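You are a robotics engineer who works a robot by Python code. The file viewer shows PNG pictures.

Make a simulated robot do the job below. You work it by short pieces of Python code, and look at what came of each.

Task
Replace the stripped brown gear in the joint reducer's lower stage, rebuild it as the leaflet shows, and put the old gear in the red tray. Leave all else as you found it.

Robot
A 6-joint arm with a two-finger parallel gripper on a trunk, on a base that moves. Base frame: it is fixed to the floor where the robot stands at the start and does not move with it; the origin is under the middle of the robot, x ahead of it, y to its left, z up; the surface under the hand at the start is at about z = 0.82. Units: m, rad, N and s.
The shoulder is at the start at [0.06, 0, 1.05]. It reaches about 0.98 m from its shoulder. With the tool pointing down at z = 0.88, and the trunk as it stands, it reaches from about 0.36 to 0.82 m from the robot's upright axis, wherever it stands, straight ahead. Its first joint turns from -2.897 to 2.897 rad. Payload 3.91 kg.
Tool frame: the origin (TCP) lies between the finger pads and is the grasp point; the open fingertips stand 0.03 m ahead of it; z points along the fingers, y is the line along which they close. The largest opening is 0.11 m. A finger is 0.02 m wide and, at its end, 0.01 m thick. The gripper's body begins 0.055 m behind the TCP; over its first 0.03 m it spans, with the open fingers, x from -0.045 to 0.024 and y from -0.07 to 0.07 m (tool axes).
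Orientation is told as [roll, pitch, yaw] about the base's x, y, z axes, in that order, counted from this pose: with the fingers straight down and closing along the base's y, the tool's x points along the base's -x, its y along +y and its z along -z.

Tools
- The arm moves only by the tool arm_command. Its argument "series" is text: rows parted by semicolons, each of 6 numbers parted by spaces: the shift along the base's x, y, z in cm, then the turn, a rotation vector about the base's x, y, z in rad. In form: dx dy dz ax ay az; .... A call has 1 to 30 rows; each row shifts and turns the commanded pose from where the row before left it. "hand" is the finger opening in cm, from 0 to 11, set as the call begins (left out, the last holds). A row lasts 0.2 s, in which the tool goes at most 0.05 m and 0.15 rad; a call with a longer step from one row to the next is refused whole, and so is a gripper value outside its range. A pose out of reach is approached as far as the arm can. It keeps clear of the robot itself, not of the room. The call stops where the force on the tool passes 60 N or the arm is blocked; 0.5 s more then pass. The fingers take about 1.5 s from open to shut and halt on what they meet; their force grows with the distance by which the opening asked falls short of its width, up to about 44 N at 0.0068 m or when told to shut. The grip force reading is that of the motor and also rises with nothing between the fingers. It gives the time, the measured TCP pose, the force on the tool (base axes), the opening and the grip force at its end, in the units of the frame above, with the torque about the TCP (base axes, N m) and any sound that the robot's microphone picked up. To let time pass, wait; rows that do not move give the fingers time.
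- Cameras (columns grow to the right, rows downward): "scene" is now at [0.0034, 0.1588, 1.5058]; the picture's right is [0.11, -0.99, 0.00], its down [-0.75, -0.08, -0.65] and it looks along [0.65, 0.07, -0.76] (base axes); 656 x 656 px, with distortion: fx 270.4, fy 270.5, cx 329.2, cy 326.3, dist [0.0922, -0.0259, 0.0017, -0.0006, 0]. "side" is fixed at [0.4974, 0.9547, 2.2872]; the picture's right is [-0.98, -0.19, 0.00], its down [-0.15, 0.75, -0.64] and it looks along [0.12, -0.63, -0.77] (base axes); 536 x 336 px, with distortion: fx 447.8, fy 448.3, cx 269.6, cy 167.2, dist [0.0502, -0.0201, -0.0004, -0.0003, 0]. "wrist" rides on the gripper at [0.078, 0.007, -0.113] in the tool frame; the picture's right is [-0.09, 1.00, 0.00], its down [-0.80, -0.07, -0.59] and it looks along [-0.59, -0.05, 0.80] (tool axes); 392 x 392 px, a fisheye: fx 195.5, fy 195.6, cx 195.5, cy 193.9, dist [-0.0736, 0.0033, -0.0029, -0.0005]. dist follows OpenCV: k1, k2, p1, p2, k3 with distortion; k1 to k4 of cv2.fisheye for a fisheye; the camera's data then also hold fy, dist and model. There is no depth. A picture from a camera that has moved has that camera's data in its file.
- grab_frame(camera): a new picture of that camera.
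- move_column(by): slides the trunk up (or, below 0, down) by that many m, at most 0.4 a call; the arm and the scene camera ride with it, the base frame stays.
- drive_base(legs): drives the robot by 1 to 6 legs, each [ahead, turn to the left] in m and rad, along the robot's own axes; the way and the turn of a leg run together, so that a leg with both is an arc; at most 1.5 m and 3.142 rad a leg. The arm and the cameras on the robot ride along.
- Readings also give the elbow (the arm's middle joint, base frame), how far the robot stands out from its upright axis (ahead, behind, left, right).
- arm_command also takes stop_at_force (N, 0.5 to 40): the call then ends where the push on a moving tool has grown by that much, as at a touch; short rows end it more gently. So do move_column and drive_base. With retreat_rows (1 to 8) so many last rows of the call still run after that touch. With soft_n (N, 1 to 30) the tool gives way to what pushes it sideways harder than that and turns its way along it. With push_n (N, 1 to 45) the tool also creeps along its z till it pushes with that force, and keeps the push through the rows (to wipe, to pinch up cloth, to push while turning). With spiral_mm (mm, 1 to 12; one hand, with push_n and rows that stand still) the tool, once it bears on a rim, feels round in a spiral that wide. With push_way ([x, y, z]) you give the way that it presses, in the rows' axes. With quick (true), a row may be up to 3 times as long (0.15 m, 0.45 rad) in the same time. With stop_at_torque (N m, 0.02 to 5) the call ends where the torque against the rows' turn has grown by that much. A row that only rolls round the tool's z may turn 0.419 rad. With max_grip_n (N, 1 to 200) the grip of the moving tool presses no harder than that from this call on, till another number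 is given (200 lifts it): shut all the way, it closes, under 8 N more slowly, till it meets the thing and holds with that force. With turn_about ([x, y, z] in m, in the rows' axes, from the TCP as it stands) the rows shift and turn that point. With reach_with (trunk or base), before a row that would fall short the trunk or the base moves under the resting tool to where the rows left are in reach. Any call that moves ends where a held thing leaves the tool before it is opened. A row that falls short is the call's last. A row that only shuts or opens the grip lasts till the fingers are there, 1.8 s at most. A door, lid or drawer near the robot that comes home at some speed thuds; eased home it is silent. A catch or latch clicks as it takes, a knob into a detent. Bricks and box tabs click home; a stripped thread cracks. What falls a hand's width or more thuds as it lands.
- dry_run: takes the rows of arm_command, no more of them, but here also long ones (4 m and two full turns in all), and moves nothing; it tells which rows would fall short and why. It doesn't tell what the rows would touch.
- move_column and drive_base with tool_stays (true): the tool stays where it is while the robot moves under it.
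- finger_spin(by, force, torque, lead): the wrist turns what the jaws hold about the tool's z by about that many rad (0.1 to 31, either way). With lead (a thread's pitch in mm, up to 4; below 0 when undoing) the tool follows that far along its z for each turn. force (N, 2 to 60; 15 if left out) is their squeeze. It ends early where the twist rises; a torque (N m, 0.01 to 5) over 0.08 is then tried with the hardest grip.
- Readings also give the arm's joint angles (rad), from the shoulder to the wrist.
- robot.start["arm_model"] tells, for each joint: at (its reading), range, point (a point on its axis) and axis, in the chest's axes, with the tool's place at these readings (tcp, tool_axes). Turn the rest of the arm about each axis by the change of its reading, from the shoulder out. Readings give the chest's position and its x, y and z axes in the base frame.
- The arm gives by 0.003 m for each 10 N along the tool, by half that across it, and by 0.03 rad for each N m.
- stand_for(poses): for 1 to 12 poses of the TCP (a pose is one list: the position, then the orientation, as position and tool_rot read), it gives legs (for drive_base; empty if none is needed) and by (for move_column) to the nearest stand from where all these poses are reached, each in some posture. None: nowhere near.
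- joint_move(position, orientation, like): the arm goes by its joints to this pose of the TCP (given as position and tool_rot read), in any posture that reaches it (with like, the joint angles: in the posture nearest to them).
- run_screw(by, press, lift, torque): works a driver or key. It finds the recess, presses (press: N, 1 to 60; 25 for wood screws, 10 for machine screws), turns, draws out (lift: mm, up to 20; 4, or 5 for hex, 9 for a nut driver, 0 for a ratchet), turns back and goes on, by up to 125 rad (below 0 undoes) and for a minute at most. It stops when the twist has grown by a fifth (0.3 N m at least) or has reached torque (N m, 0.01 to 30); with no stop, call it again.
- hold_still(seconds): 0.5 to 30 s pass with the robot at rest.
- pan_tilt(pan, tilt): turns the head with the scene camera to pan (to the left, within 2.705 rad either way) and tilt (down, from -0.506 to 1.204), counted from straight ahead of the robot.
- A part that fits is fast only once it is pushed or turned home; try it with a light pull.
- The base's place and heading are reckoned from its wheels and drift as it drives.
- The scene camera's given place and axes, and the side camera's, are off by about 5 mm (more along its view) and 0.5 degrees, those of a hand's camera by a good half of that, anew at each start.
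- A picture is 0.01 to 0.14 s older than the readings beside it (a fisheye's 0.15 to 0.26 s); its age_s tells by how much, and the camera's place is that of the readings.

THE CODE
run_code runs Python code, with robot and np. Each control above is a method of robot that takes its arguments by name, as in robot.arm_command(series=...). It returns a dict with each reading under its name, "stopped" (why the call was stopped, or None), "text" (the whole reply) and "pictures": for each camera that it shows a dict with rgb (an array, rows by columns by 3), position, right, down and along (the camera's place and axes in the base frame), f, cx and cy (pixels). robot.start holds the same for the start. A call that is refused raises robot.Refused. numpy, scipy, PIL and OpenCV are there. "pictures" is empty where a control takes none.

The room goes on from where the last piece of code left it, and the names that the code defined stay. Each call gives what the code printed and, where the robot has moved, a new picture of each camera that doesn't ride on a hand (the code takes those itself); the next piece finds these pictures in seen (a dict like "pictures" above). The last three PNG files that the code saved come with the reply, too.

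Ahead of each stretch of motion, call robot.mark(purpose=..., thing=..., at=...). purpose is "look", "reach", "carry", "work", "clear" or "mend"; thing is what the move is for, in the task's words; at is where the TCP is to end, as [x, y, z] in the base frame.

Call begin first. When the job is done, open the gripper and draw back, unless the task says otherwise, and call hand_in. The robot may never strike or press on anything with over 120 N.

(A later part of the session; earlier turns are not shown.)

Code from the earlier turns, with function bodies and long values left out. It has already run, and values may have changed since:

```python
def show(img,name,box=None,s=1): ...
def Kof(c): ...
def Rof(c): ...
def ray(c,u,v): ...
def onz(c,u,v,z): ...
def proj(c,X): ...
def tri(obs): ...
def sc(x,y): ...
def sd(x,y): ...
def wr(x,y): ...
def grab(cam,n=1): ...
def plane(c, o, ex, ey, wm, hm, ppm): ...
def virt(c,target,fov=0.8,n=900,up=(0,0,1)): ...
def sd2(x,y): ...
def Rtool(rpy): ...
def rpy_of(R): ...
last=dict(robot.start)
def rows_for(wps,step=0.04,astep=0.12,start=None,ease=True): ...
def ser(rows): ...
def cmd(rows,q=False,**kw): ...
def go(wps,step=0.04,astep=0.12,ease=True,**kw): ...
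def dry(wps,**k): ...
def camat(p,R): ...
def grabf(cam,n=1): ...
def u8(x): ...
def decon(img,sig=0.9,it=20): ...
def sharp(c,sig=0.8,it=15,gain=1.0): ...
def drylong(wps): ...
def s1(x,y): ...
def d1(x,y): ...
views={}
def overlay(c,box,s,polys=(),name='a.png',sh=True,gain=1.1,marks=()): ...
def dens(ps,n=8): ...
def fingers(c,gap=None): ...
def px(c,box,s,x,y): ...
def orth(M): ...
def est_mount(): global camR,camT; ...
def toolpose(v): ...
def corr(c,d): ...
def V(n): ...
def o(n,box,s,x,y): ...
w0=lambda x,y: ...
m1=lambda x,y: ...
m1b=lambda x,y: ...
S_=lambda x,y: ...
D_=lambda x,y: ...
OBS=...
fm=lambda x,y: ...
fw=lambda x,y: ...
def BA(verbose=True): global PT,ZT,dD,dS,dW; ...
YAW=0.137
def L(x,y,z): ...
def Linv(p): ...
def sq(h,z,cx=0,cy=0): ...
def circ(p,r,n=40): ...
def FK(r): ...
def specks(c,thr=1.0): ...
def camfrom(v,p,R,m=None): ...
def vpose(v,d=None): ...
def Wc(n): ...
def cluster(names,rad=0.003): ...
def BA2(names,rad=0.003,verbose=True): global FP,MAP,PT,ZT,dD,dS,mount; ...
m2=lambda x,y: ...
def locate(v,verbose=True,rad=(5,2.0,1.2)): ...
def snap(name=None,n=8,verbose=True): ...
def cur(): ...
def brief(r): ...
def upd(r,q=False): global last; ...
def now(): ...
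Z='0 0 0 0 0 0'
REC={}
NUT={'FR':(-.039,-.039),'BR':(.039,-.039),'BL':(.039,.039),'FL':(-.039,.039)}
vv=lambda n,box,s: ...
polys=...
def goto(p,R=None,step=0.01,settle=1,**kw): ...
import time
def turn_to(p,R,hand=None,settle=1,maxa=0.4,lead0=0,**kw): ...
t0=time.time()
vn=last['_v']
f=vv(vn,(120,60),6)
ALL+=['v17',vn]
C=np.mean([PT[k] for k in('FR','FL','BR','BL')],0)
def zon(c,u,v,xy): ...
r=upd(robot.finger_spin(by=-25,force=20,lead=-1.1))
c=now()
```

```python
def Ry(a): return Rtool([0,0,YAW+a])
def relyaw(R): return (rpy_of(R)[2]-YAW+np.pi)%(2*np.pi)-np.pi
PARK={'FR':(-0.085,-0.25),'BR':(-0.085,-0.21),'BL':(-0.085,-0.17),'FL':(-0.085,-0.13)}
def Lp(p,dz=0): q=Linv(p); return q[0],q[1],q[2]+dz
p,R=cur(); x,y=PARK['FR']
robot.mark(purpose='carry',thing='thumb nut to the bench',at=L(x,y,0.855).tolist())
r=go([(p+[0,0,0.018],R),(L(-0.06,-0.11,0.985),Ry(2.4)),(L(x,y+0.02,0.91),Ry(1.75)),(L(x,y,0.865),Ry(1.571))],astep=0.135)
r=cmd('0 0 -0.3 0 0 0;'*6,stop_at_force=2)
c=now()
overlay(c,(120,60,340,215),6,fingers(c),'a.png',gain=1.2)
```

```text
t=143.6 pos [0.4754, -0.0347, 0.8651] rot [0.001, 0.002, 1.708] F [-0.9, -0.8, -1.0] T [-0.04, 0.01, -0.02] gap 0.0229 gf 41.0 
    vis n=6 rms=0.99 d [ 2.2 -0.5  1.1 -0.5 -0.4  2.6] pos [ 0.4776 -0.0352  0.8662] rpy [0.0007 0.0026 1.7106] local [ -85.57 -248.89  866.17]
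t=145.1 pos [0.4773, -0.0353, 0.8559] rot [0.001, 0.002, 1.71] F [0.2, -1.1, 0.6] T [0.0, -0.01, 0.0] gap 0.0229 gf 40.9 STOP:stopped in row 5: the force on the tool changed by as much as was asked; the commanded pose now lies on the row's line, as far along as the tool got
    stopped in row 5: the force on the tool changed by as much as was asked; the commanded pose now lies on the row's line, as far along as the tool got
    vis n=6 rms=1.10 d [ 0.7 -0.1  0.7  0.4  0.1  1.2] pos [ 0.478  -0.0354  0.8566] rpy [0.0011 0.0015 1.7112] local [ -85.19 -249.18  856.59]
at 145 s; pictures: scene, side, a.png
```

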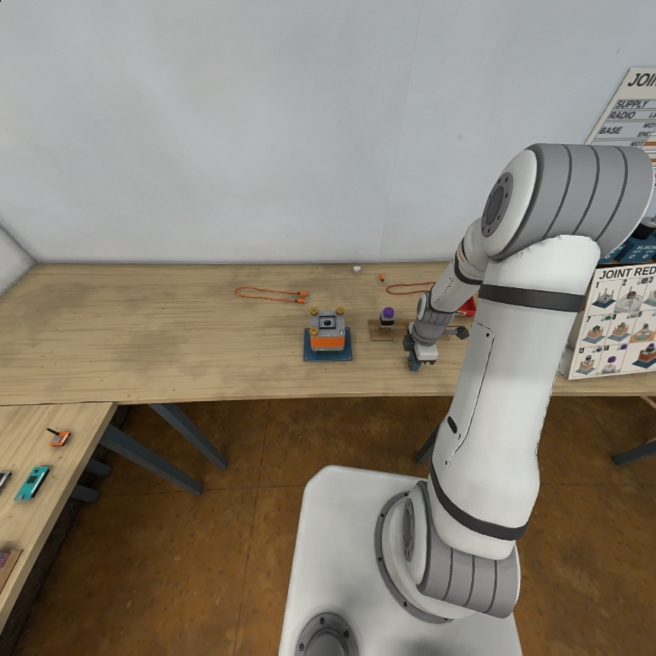

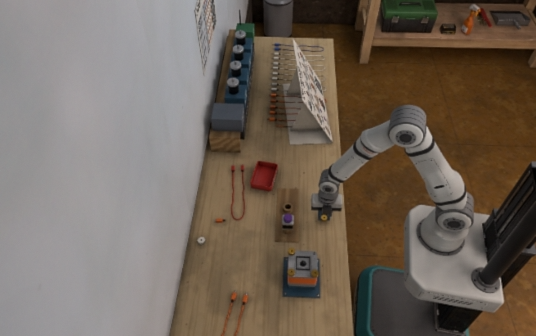

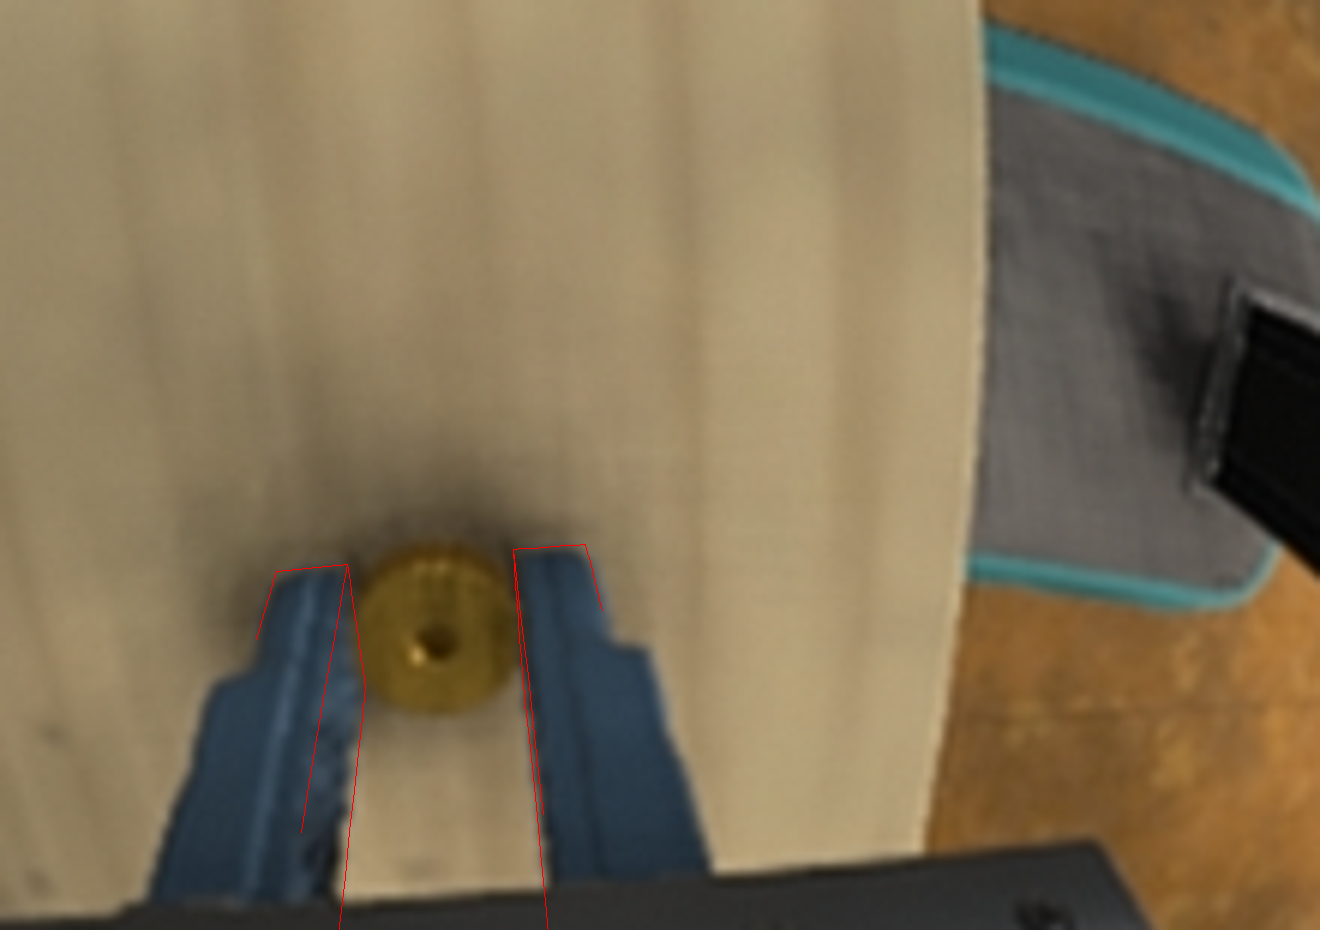

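```python
REC['nut_FR']=last['_v']
def to_nut(k,from_park=True):
    x,y=NUT[k]; x=np.sign(x)*0.0388; y=np.sign(y)*0.0388
    p,R=cur(); q=Linv(p); a=relyaw(R)
    robot.mark(purpose='reach',thing='thumb nut',at=L(x,y,0.958).tolist())
    r=go([(p+[0,0,0.03],R),(L(q[0]*0.7+x*0.3,min(q[1]+0.03,-0.11),0.975),Ry(a*0.65)),(L(x,y-0.015,0.99),Ry(a*0.1)),(L(x,y,0.972),Ry(0))],astep=0.135)
    return goto(L(x,y,0.958),Ry(0),step=0.008)
robot.mark(purpose='clear',thing='thumb nut',at=(cur()[0]+[0,0,0.03]).tolist())
r=cmd(Z,hand=3.7,q=True)
r=to_nut('BR')
c=now()
overlay(c,(120,60,340,215),6,fingers(c),'a.png',gain=1.2)
```

```text
t=149.0 pos [0.5727, 0.189, 0.9713] rot [-0.004, 0.003, 0.139] F [-0.2, 0.6, 1.1] T [0.01, -0.03, 0.0] gap 0.0368 gf 0.0 
    vis n=34 rms=0.71 d [ 0.2  0.1 -0.2 -2.9 -0.4 -1.5] pos [0.5729 0.1891 0.9711] rpy [-0.0069  0.003   0.1375] local [ 39.41 -39.72 971.11]
t=149.8 pos [0.5719, 0.191, 0.9579] rot [0.003, 0.0, 0.14] F [-0.1, 0.6, 0.0] T [0.01, -0.01, -0.02] gap 0.0368 gf 0.1 
    vis n=34 rms=1.09 d [-0.1 -1.   3.4 -0.4  0.6  0.8] pos [0.5718 0.19   0.9613] rpy [0.0027 0.0007 0.1408] local [ 38.44 -38.69 961.28]
at 150 s; pictures: scene, side, a.png
```

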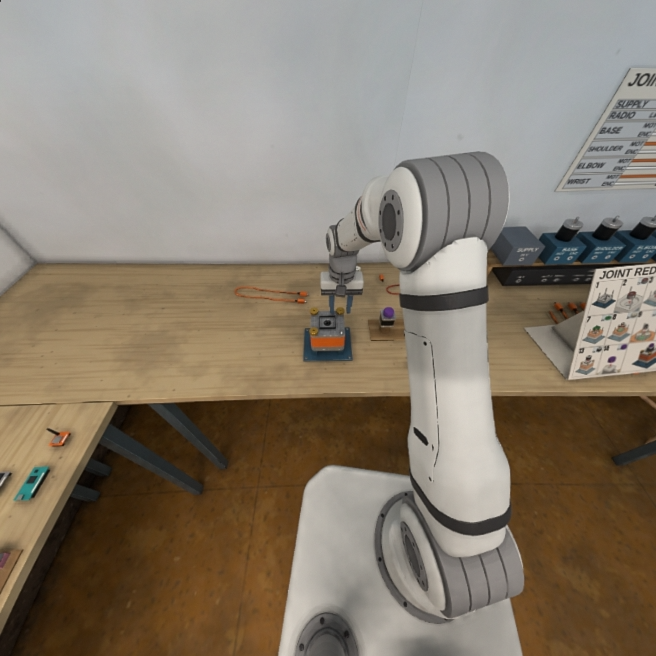

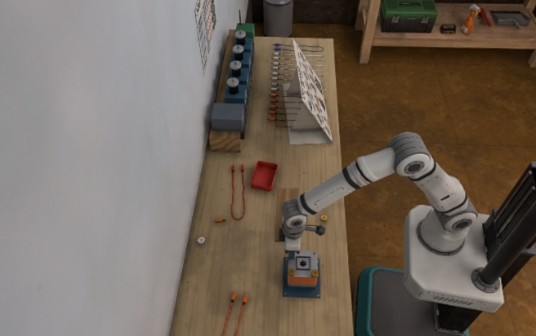

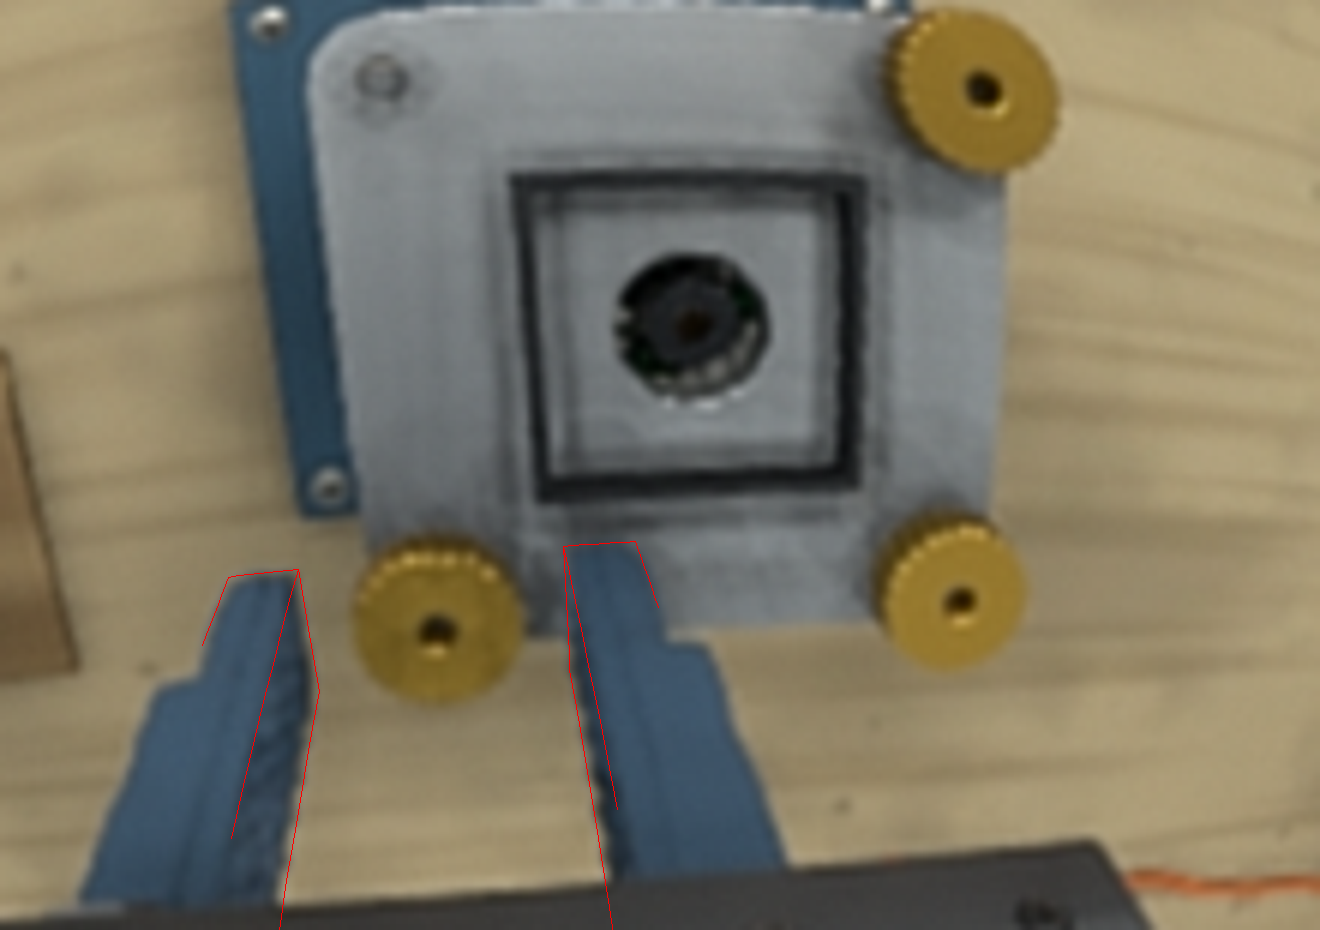

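```python
def undo():
    tot=0
    for i in range(3):
        r=upd(robot.finger_spin(by=-31,force=25,lead=-1.1))
        tot+=r.get('fingers rolled',0)
        if r['stopped']: break
    print('total',tot); return r
robot.mark(purpose='work',thing='back right thumb nut: undo',at=L(.0388,-.0388,0.966).tolist())
r=undo()
c=now()
overlay(c,(120,60,340,215),6,fingers(c),'a.png',gain=1.2)
```

```text
t=219.2 pos [0.5714, 0.1903, 0.9607] rot [-0.001, -0.009, 2.942] F [-0.1, 0.7, -0.5] T [0.04, 0.0, 0.0] gap 0.0382 gf 0.2 
    mean force: [-0.21, -0.05, 0.16] | fingers rolled: -15.376 | strokes: 7
    vis n=33 rms=0.76 d [ 1.9 -1.8  0.4  1.5 -0.3  0.8] pos [0.5733 0.1885 0.9611] rpy [-0.0025 -0.009   2.9428] local [ 39.8  -40.3  961.06]
t=275.3 pos [0.5719, 0.1913, 0.9679] rot [0.004, -0.015, 2.941] F [0.2, 0.0, -0.3] T [0.03, 0.0, 0.01] gap 0.0241 gf 21.8 STOP:it has come off its thread and is still held
    fingers rolled: -12.566 | strokes: 5 | stopped: it has come off its thread and is still held
    vis n=32 rms=0.78 d [ 0.8 -1.6  1.   3.  -0.6 -0.1] pos [0.5727 0.1897 0.9689] rpy [ 0.001 -0.015  2.941] local [ 39.36 -39.04 968.94]
total -27.942
at 275 s; pictures: scene, side, a.png
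```

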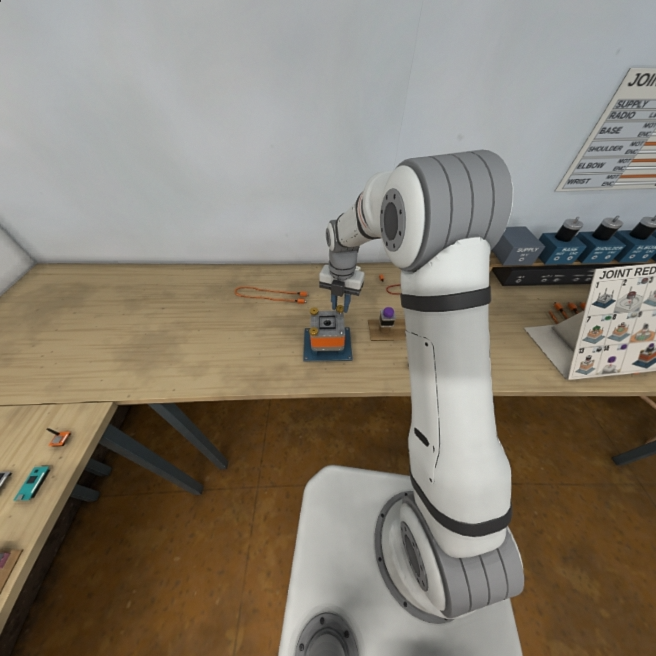

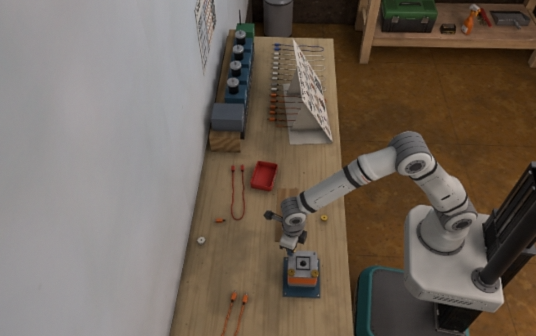

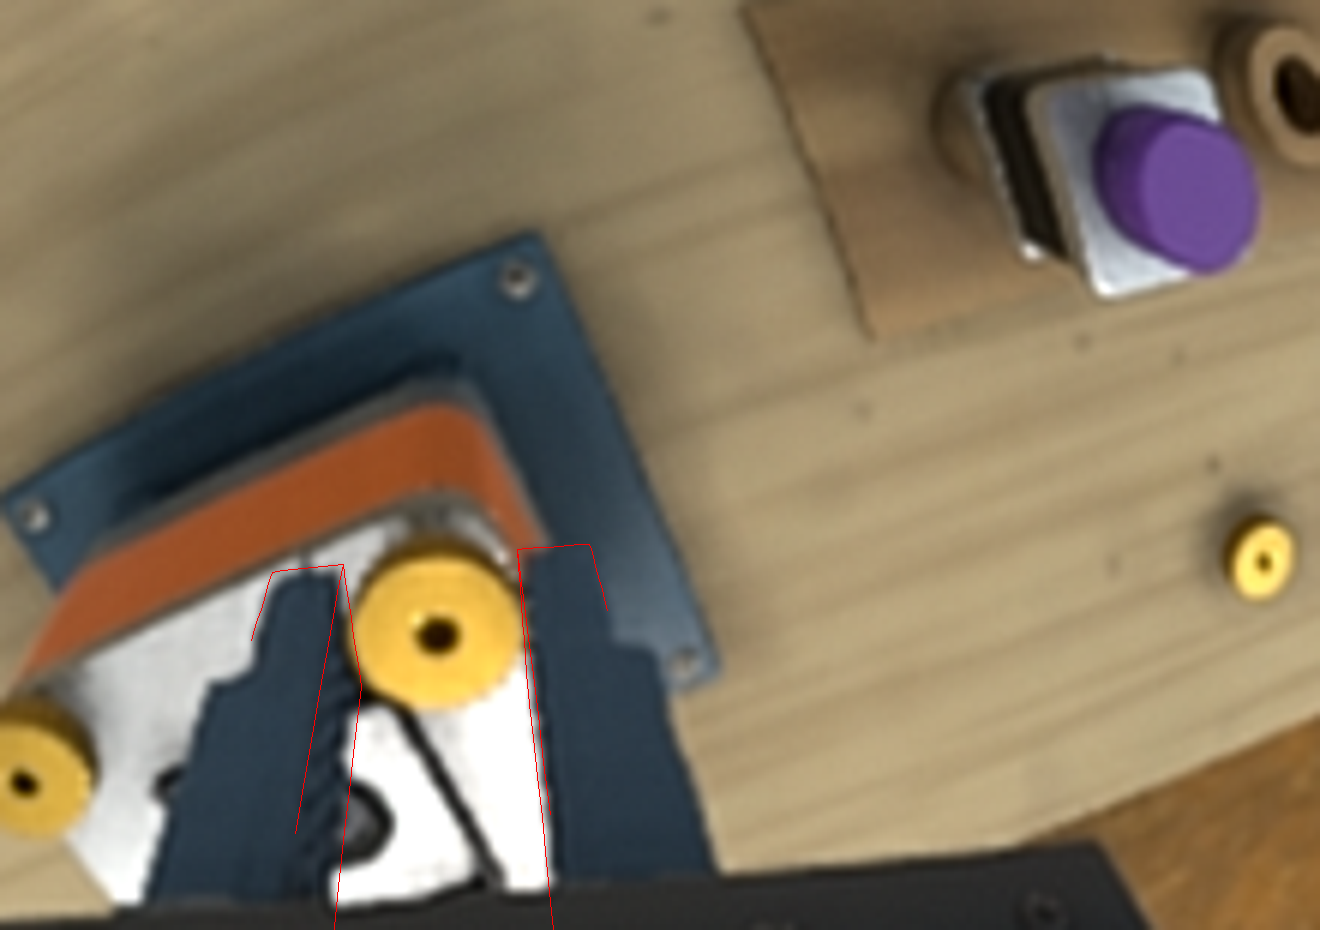

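```python
def goto(p,R=None,step=0.01,settle=2,**kw):
    rows=rows_for([(p,R)],step=step,ease=False)
    return cmd(np.vstack([rows]+[np.zeros((1,6))]*settle),**kw)
def park_nut(k):
    p,R=cur(); x,y=PARK[k]; q=Linv(p)
    robot.mark(purpose='carry',thing='thumb nut to the bench',at=L(x,y,0.856).tolist())
    r=go([(p+[0,0,0.02],R),(L(-0.05,-0.10,0.99),Ry(2.1)),(L(x,y+0.003,0.93),Ry(1.62)),(L(x,y,0.864),Ry(1.571))],astep=0.135)
    r=cmd('0 0 -0.3 0 0 0;'*6,stop_at_force=2)
    REC['nut_'+k]=last['_v']
    return r
r=park_nut('BR')
assert r['stopped'] and r['position'][2]<0.861 and r['finger_gap']>0.02
robot.mark(purpose='clear',thing='thumb nut',at=(cur()[0]+[0,0,0.03]).tolist())
r=cmd(Z,hand=3.7,q=True)
r=to_nut('BL')
c=now()
overlay(c,(60,30,340,215),5,fingers(c),'a.png',gain=1.2)
```

```text
t=278.3 pos [0.4739, 0.0042, 0.8626] rot [0.003, 0.003, 1.713] F [0.7, 0.2, -0.5] T [-0.03, 0.01, 0.02] gap 0.0235 gf 42.3 
    vis n=4 rms=0.50 d [ 0.3  0.7  0.1 -0.2 -0.4 -1.5] pos [0.4742 0.0049 0.8627] rpy [0.0026 0.0032 1.7115] local [ -83.53 -208.69  862.74]
t=279.5 pos [0.4727, 0.0051, 0.8573] rot [0.003, 0.003, 1.715] F [0.5, 0.0, 1.5] T [-0.01, -0.01, 0.03] gap 0.0235 gf 42.6 STOP:stopped in row 4: the force on the tool changed by as much as was asked; the commanded pose now lies on the row's line, as far along as the tool got
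    stopped in row 4: the force on the tool changed by as much as was asked; the commanded pose now lies on the row's line, as far along as the tool got
    vis n=4 rms=0.66 d [ 1.4  0.2  0.4 -0.3 -0.6 -4.6] pos [0.4741 0.0053 0.8577] rpy [0.0024 0.0034 1.7104] local [ -83.55 -208.32  857.68]
t=283.6 pos [0.5613, 0.267, 0.9712] rot [-0.004, -0.003, 0.143] F [-0.3, 0.7, 0.2] T [0.02, 0.01, 0.0] gap 0.037 gf 0.1 
    vis n=29 rms=1.01 d [ 0.3 -1.1  1.2 -0.3  0.5  5.7] pos [0.5616 0.2659 0.9724] rpy [-0.0042 -0.0024  0.1487] local [ 38.7   37.89 972.44]
t=284.5 pos [0.5609, 0.2671, 0.9572] rot [0.006, -0.003, 0.138] F [-0.1, 0.5, 0.2] T [-0.03, -0.01, 0.01] gap 0.037 gf 0.0 
    mean force: [-0.23, 0.09, -0.51]
    vis n=28 rms=0.80 d [-0.1 -0.4  1.  -1.8  0.7 -0.5] pos [0.5608 0.2667 0.9582] rpy [ 0.0043 -0.0021  0.1375] local [ 38.06  38.8  958.22]
at 285 s; pictures: scene, side, a.png
```

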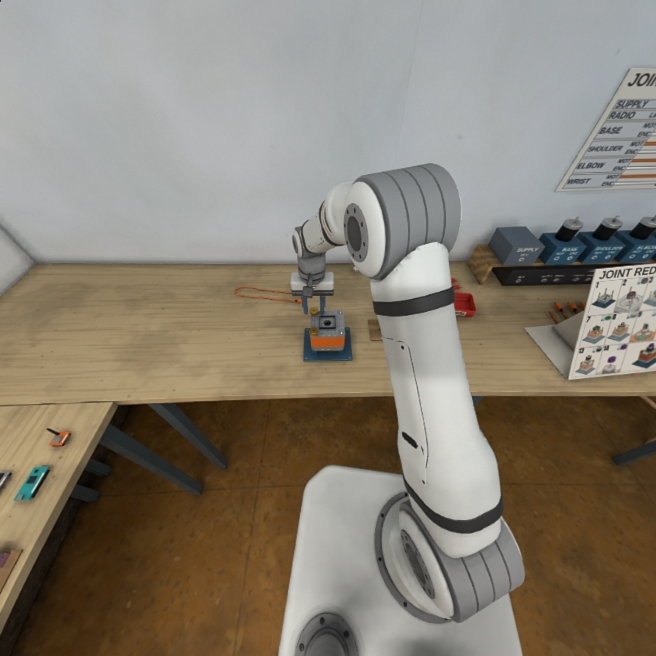

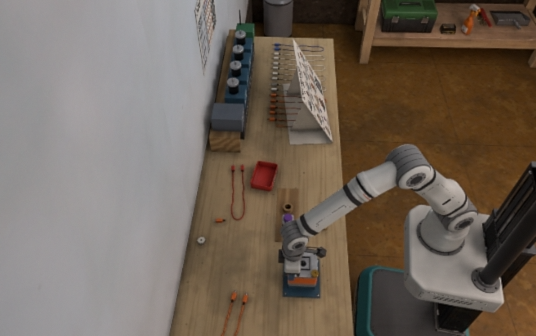

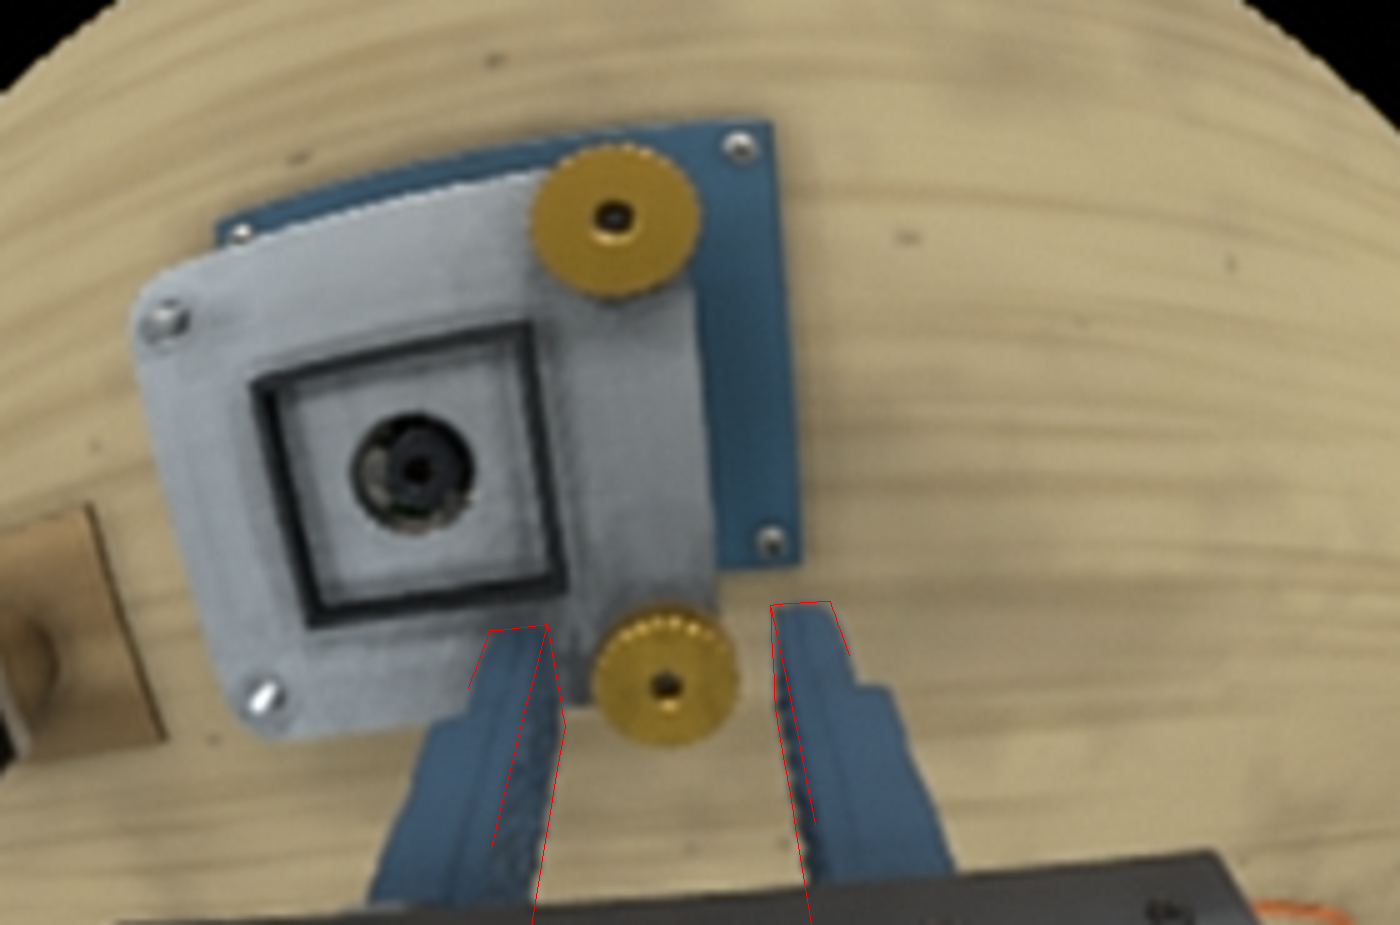

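```python
robot.mark(purpose='work',thing='back left thumb nut: undo',at=L(.0388,.0388,0.966).tolist())
r=undo()
c=now()
overlay(c,(120,60,340,215),5,fingers(c),'a.png',gain=1.2)
```

```text
t=346.3 pos [0.5615, 0.2697, 0.9607] rot [-0.002, -0.002, 3.109] F [0.3, 0.4, -0.2] T [0.02, -0.01, 0.01] gap 0.0377 gf 0.1 
    mean force: [0.03, -0.03, 0.0] | fingers rolled: -15.533 | strokes: 6
    vis n=32 rms=1.24 d [ 0.9 -3.1 -0.2  1.7  0.2 -1. ] pos [0.5624 0.2666 0.9605] rpy [-0.0037 -0.0022  3.108 ] local [ 39.66  38.47 960.51]
t=401.6 pos [0.5605, 0.2685, 0.9682] rot [0.008, 0.005, 3.105] F [0.4, 0.0, 0.3] T [-0.01, 0.0, 0.0] gap 0.0237 gf 25.5 STOP:it has come off its thread and is still held
    fingers rolled: -12.566 | strokes: 5 | stopped: it has come off its thread and is still held
    vis n=35 rms=1.09 d [ 1.4 -1.6 -0.3  0.4  0.5  2.6] pos [0.5619 0.2669 0.9679] rpy [0.0076 0.0045 3.1076] local [ 39.22  38.84 967.92]
total -28.099
at 402 s; pictures: scene, side, a.png
```

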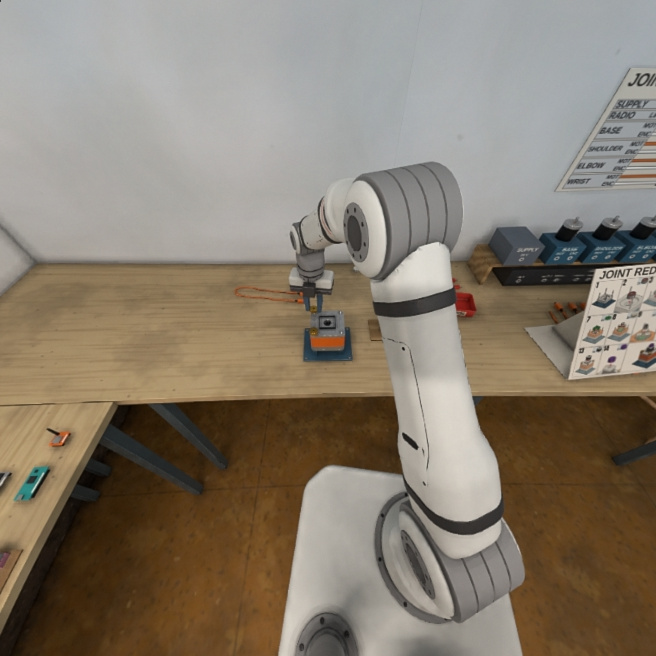

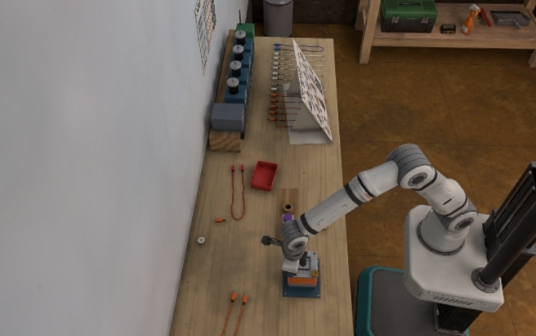

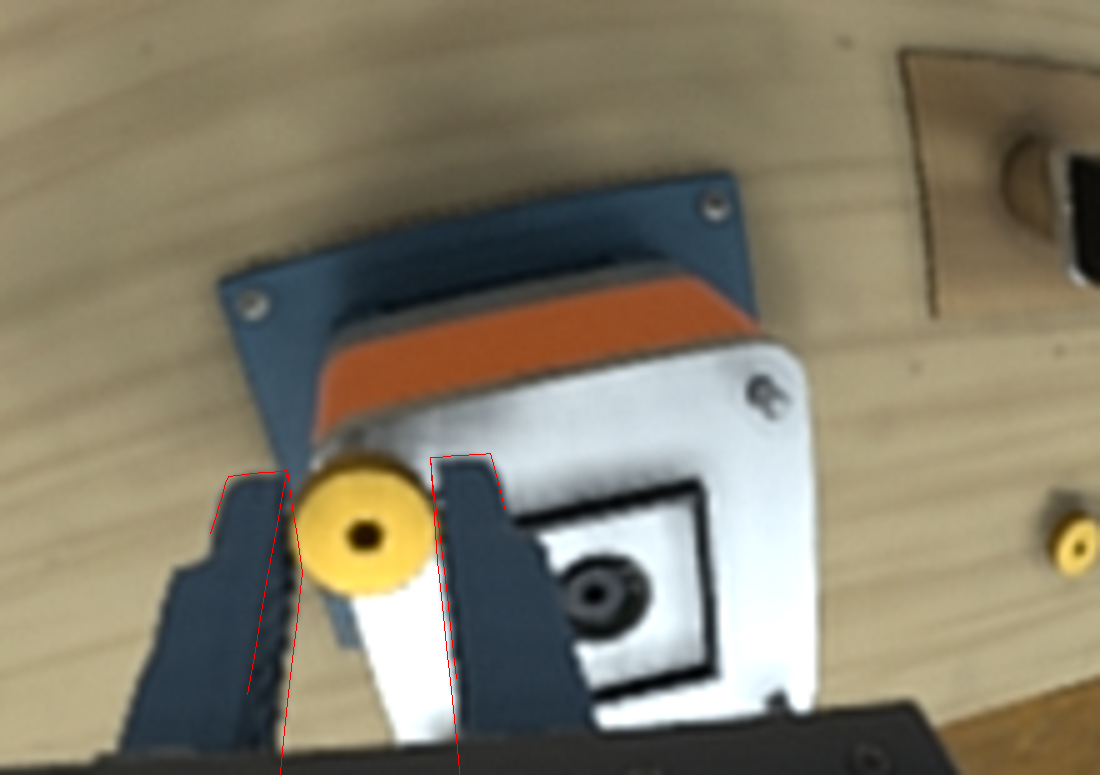

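```python
r=park_nut('BL')
assert r['stopped'] and r['position'][2]<0.861 and r['finger_gap']>0.02
robot.mark(purpose='clear',thing='thumb nut',at=(cur()[0]+[0,0,0.03]).tolist())
r=cmd(Z,hand=3.7,q=True)
r=to_nut('FL')
c=now()
overlay(c,(20,30,340,215),4,fingers(c),'a.png',gain=1.2)
```

```text
t=404.7 pos [0.4667, 0.0446, 0.8636] rot [0.004, -0.004, 1.709] F [-0.3, 0.4, -0.5] T [-0.04, 0.01, -0.02] gap 0.0237 gf 43.5 
    vis n=5 rms=1.05 d [ 0.6 -0.4  3.9  0.1 -0.6  3.9] pos [0.4673 0.0442 0.8675] rpy [ 0.0034 -0.004   1.7129] local [ -84.9  -168.79  867.51]
t=406.1 pos [0.4661, 0.0435, 0.8567] rot [0.004, -0.004, 1.71] F [1.1, 0.1, 2.3] T [0.02, 0.01, 0.0] gap 0.0237 gf 43.0 STOP:stopped in row 4: the force on the tool changed by as much as was asked; the commanded pose now lies on the row's line, as far along as the tool got
    stopped in row 4: the force on the tool changed by as much as was asked; the commanded pose now lies on the row's line, as far along as the tool got
    vis n=6 rms=0.83 d [ 0.8  0.7  0.5 -0.2  0.2 -0.1] pos [0.4669 0.0442 0.8572] rpy [ 0.0042 -0.0038  1.7099] local [ -85.36 -168.8   857.22]
t=410.1 pos [0.4852, 0.2555, 0.9718] rot [-0.004, 0.005, 0.14] F [0.2, 0.2, 0.6] T [0.02, -0.01, 0.0] gap 0.0367 gf 0.0 
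    vis n=29 rms=1.03 d [ 1.  -2.5  2.4  1.5 -1.  25.8] pos [0.4862 0.253  0.9742] rpy [-0.0027  0.0038  0.1658] local [-37.75  35.46 974.22]
t=411.1 pos [0.4837, 0.2609, 0.9559] rot [0.003, -0.002, 0.112] F [-0.3, -0.2, -0.4] T [0.01, -0.02, 0.0] gap 0.0367 gf 0.0 
    mean force: [-0.47, -0.04, -0.24]
    vis n=24 rms=0.76 d [ 0.  -1.3  0.1 -1.1  0.2 -0.3] pos [0.4837 0.2596 0.956 ] rpy [ 0.0019 -0.0017  0.1117] local [-39.25  42.3  956.03]
at 411 s; pictures: scene, side, a.png
```

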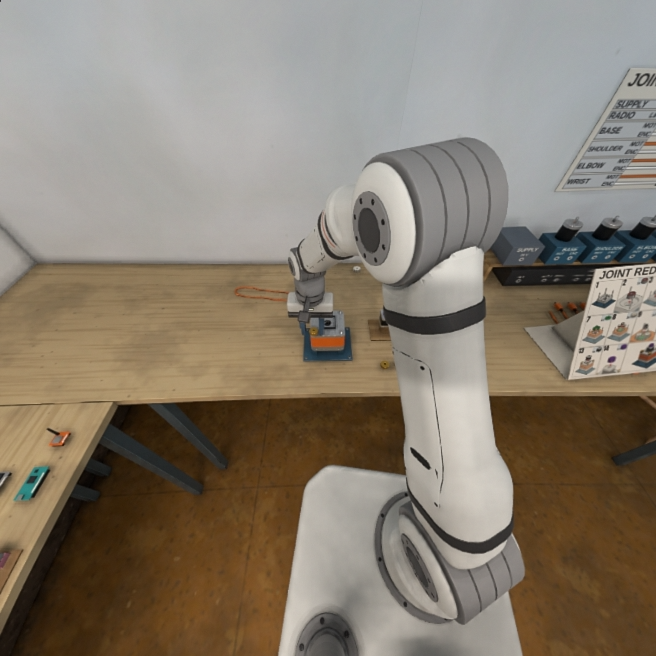

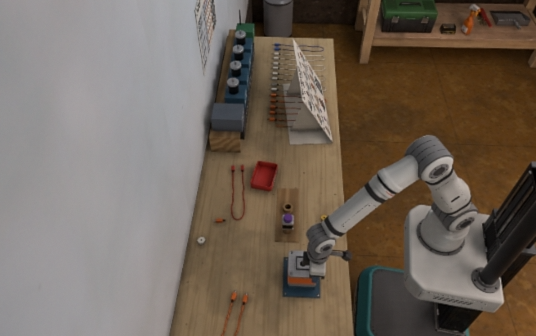

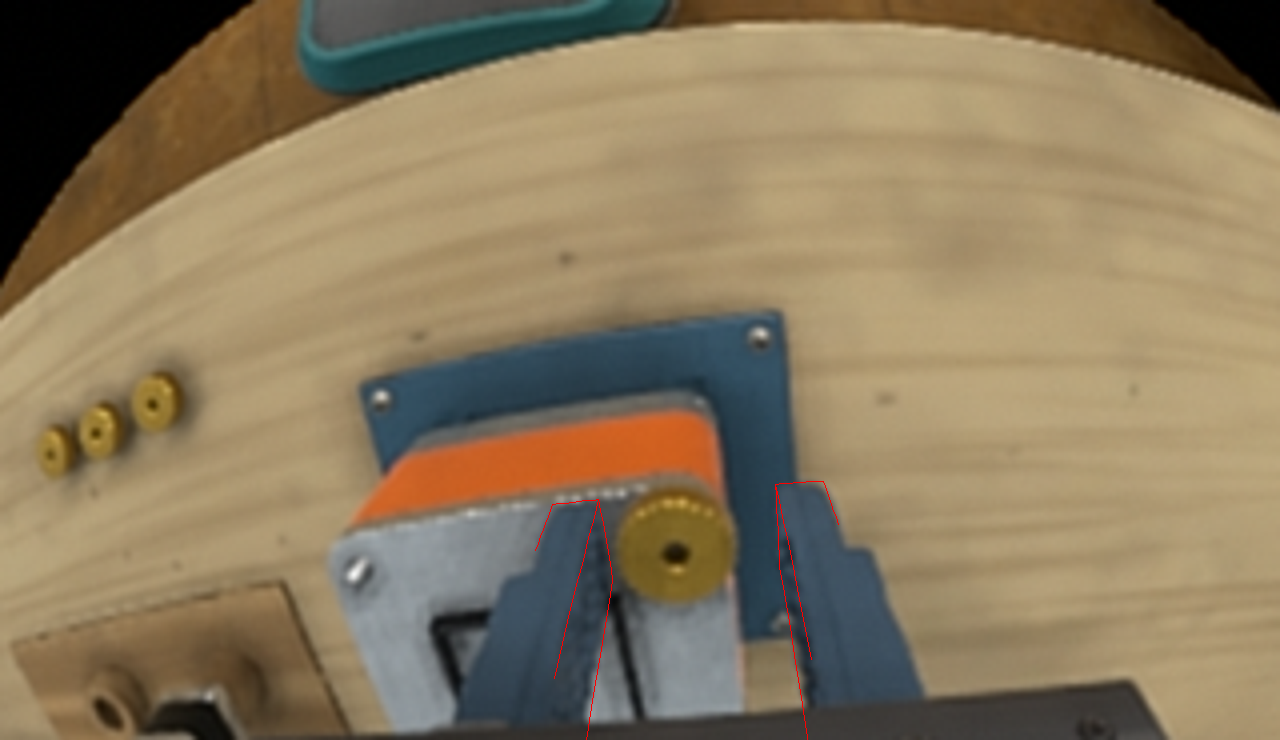

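```python
def go(wps,step=0.04,astep=0.135,ease=True,settle=2,**kw):
    rows=np.vstack([rows_for(wps,step,astep,ease=ease)]+[np.zeros((1,6))]*settle)
    assert len(rows)<=30,len(rows)
    r=cmd(rows,**kw)
    if settle==0: views[last['_v']]['d']=np.zeros(6)
    return r
r=goto(L(-.0388,.0392,0.958),Ry(0))
robot.mark(purpose='work',thing='front left thumb nut: undo',at=L(-.0388,.0388,0.966).tolist())
r=undo()
c=now()
overlay(c,(120,60,340,215),5,fingers(c),'a.png',gain=1.2)
```

```text
t=411.8 pos [0.4844, 0.2572, 0.9571] rot [-0.005, 0.0, 0.135] F [-0.3, 0.0, 0.3] T [-0.01, 0.0, -0.01] gap 0.0367 gf 0.0 
    mean force: [0.16, 0.02, 0.08]
    vis n=26 rms=0.65 d [-0.4 -0.5  0.4  0.   0.1 -2.4] pos [0.484  0.2567 0.9575] rpy [-0.005   0.0001  0.1326] local [-39.42  39.4  957.55]
t=482.1 pos [0.4848, 0.2564, 0.961] rot [-0.01, -0.003, 3.11] F [0.7, -0.3, -0.5] T [-0.01, 0.01, 0.02] gap 0.0378 gf 0.0 
    mean force: [-0.06, -0.07, 0.21] | fingers rolled: -15.551 | strokes: 7
    vis n=26 rms=0.89 d [ 1.2 -0.7  0.2 -0.1  0.6  1.4] pos [0.486  0.2557 0.9612] rpy [-0.0099 -0.0036  3.1114] local [-37.55  38.1  961.19]
t=537.2 pos [0.4838, 0.2583, 0.9689] rot [0.006, -0.01, 3.128] F [-0.7, 0.5, -1.0] T [-0.02, 0.01, 0.02] gap 0.0242 gf 25.6 STOP:it has come off its thread and is still held
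    fingers rolled: -12.566 | strokes: 5 | stopped: it has come off its thread and is still held
    vis n=27 rms=0.78 d [ 2.  -1.5 -0.2  2.4 -0.5  1.6] pos [0.4858 0.2568 0.9687] rpy [ 0.0036 -0.0095  3.1296] local [-37.58  39.29 968.72]
total -28.117
at 537 s; pictures: scene, side, a.png
```

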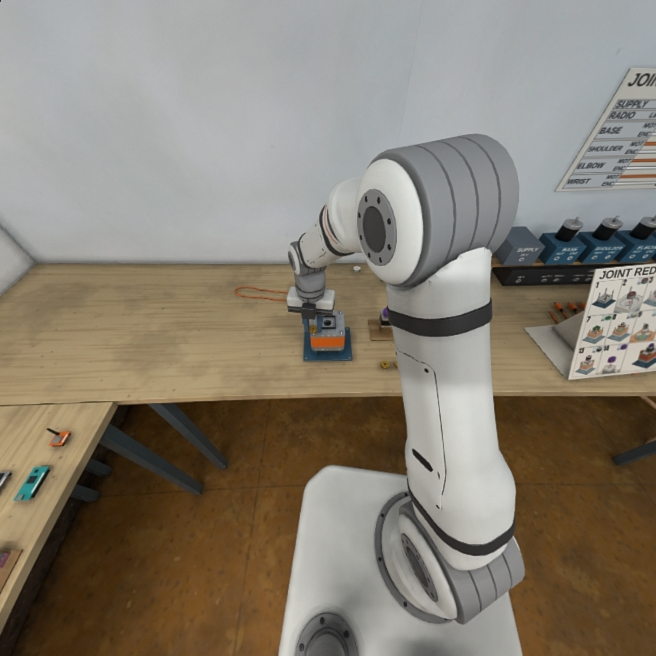

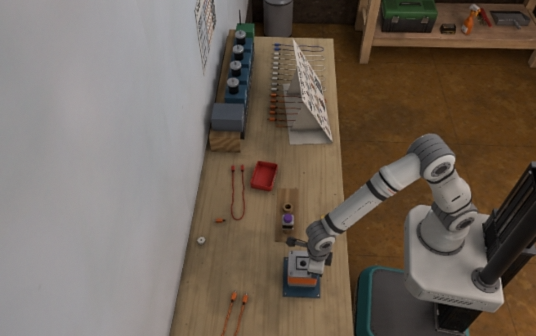

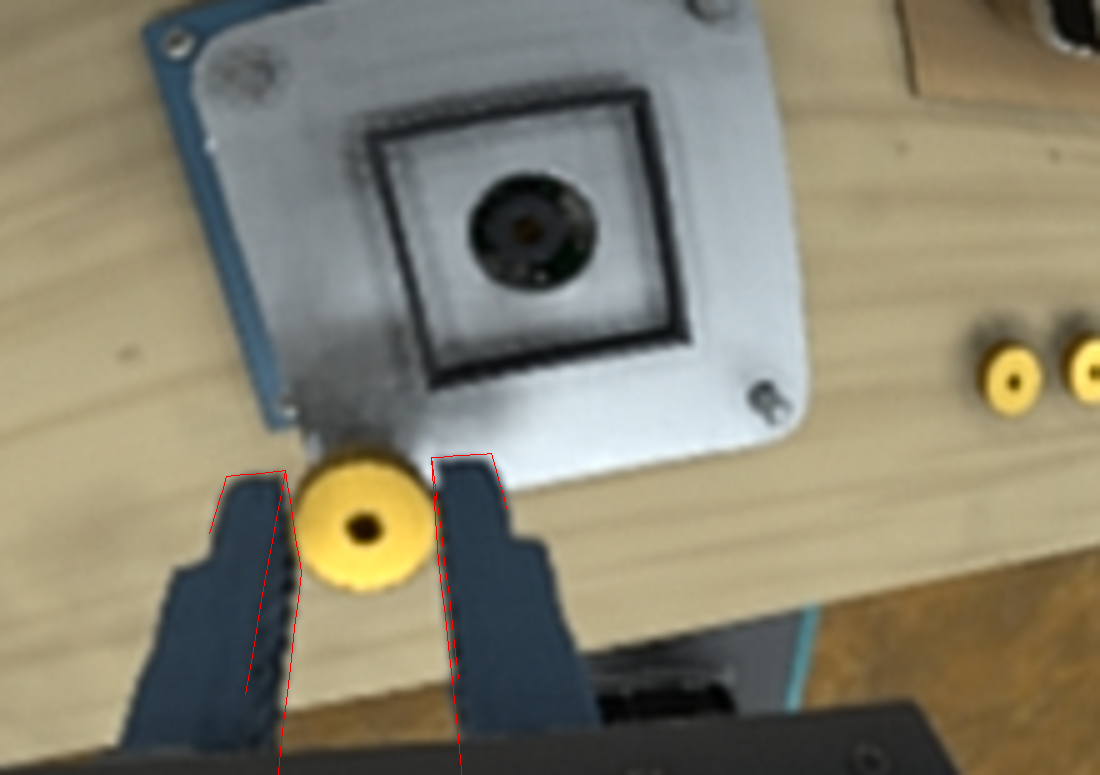

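```python
r=park_nut('FL')
assert r['stopped'] and r['position'][2]<0.861 and r['finger_gap']>0.02
robot.mark(purpose='clear',thing='thumb nut',at=(cur()[0]+[0,0,0.03]).tolist())
r=cmd(Z,hand=3.7,q=True)
p,R=cur()
robot.mark(purpose='reach',thing='cover',at=L(0,0,0.946).tolist())
r=go([(p+[0,0,0.04],R),(L(-0.07,-0.125,0.975),Ry(1.2)),(L(-0.005,-0.015,0.995),Ry(0.15)),(L(0,0,0.975),Ry(0))],hand=11)
vcov=last['_v']; print(vcov)
c=now()
overlay(c,(70,40,330,215),5,fingers(c)+[(sq(0.05,0.9212),'lime')],'a.png',gain=1.2)
```

```text
t=540.5 pos [0.4582, 0.083, 0.8645] rot [0.003, 0.0, 1.71] F [-0.3, 0.4, -0.6] T [-0.02, -0.02, -0.01] gap 0.0239 gf 43.4 
    mean force: [0.2, -0.18, -0.5]
    vis n=5 rms=0.53 d [ 1.1 -0.3 -1.1 -0.2  0.8 -0.5] pos [0.4593 0.0827 0.8634] rpy [0.0038 0.0001 1.7095] local [ -87.65 -129.59  863.43]
t=541.8 pos [0.4593, 0.0841, 0.8581] rot [0.003, 0.0, 1.71] F [-0.4, 0.1, 1.6] T [0.02, -0.04, -0.01] gap 0.0239 gf 43.1 STOP:stopped in row 4: the force on the tool changed by as much as was asked; the commanded pose now lies on the row's line, as far along as the tool got
    stopped in row 4: the force on the tool changed by as much as was asked; the commanded pose now lies on the row's line, as far along as the tool got
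    vis n=5 rms=0.48 d [ 0.7 -1.2 -0.4 -0.4  0.   0.3] pos [0.46   0.0829 0.8577] rpy [0.0031 0.0004 1.7103] local [ -86.93 -129.51  857.7 ]
t=546.1 pos [0.528, 0.2244, 0.9762] rot [-0.005, -0.001, 0.136] F [-0.8, -0.4, 1.2] T [0.02, 0.01, -0.06] gap 0.1101 gf 0.1 
    mean force: [-0.19, -0.17, 0.02]
    vis n=31 rms=0.76 d [-0.3 -0.6 -0.2 -0.8 -0.7 -1.2] pos [0.5277 0.2238 0.976 ] rpy [-0.0059 -0.0016  0.1348] local [ -0.61   0.89 976.  ]
v45
at 546 s; pictures: scene, side, a.png
```

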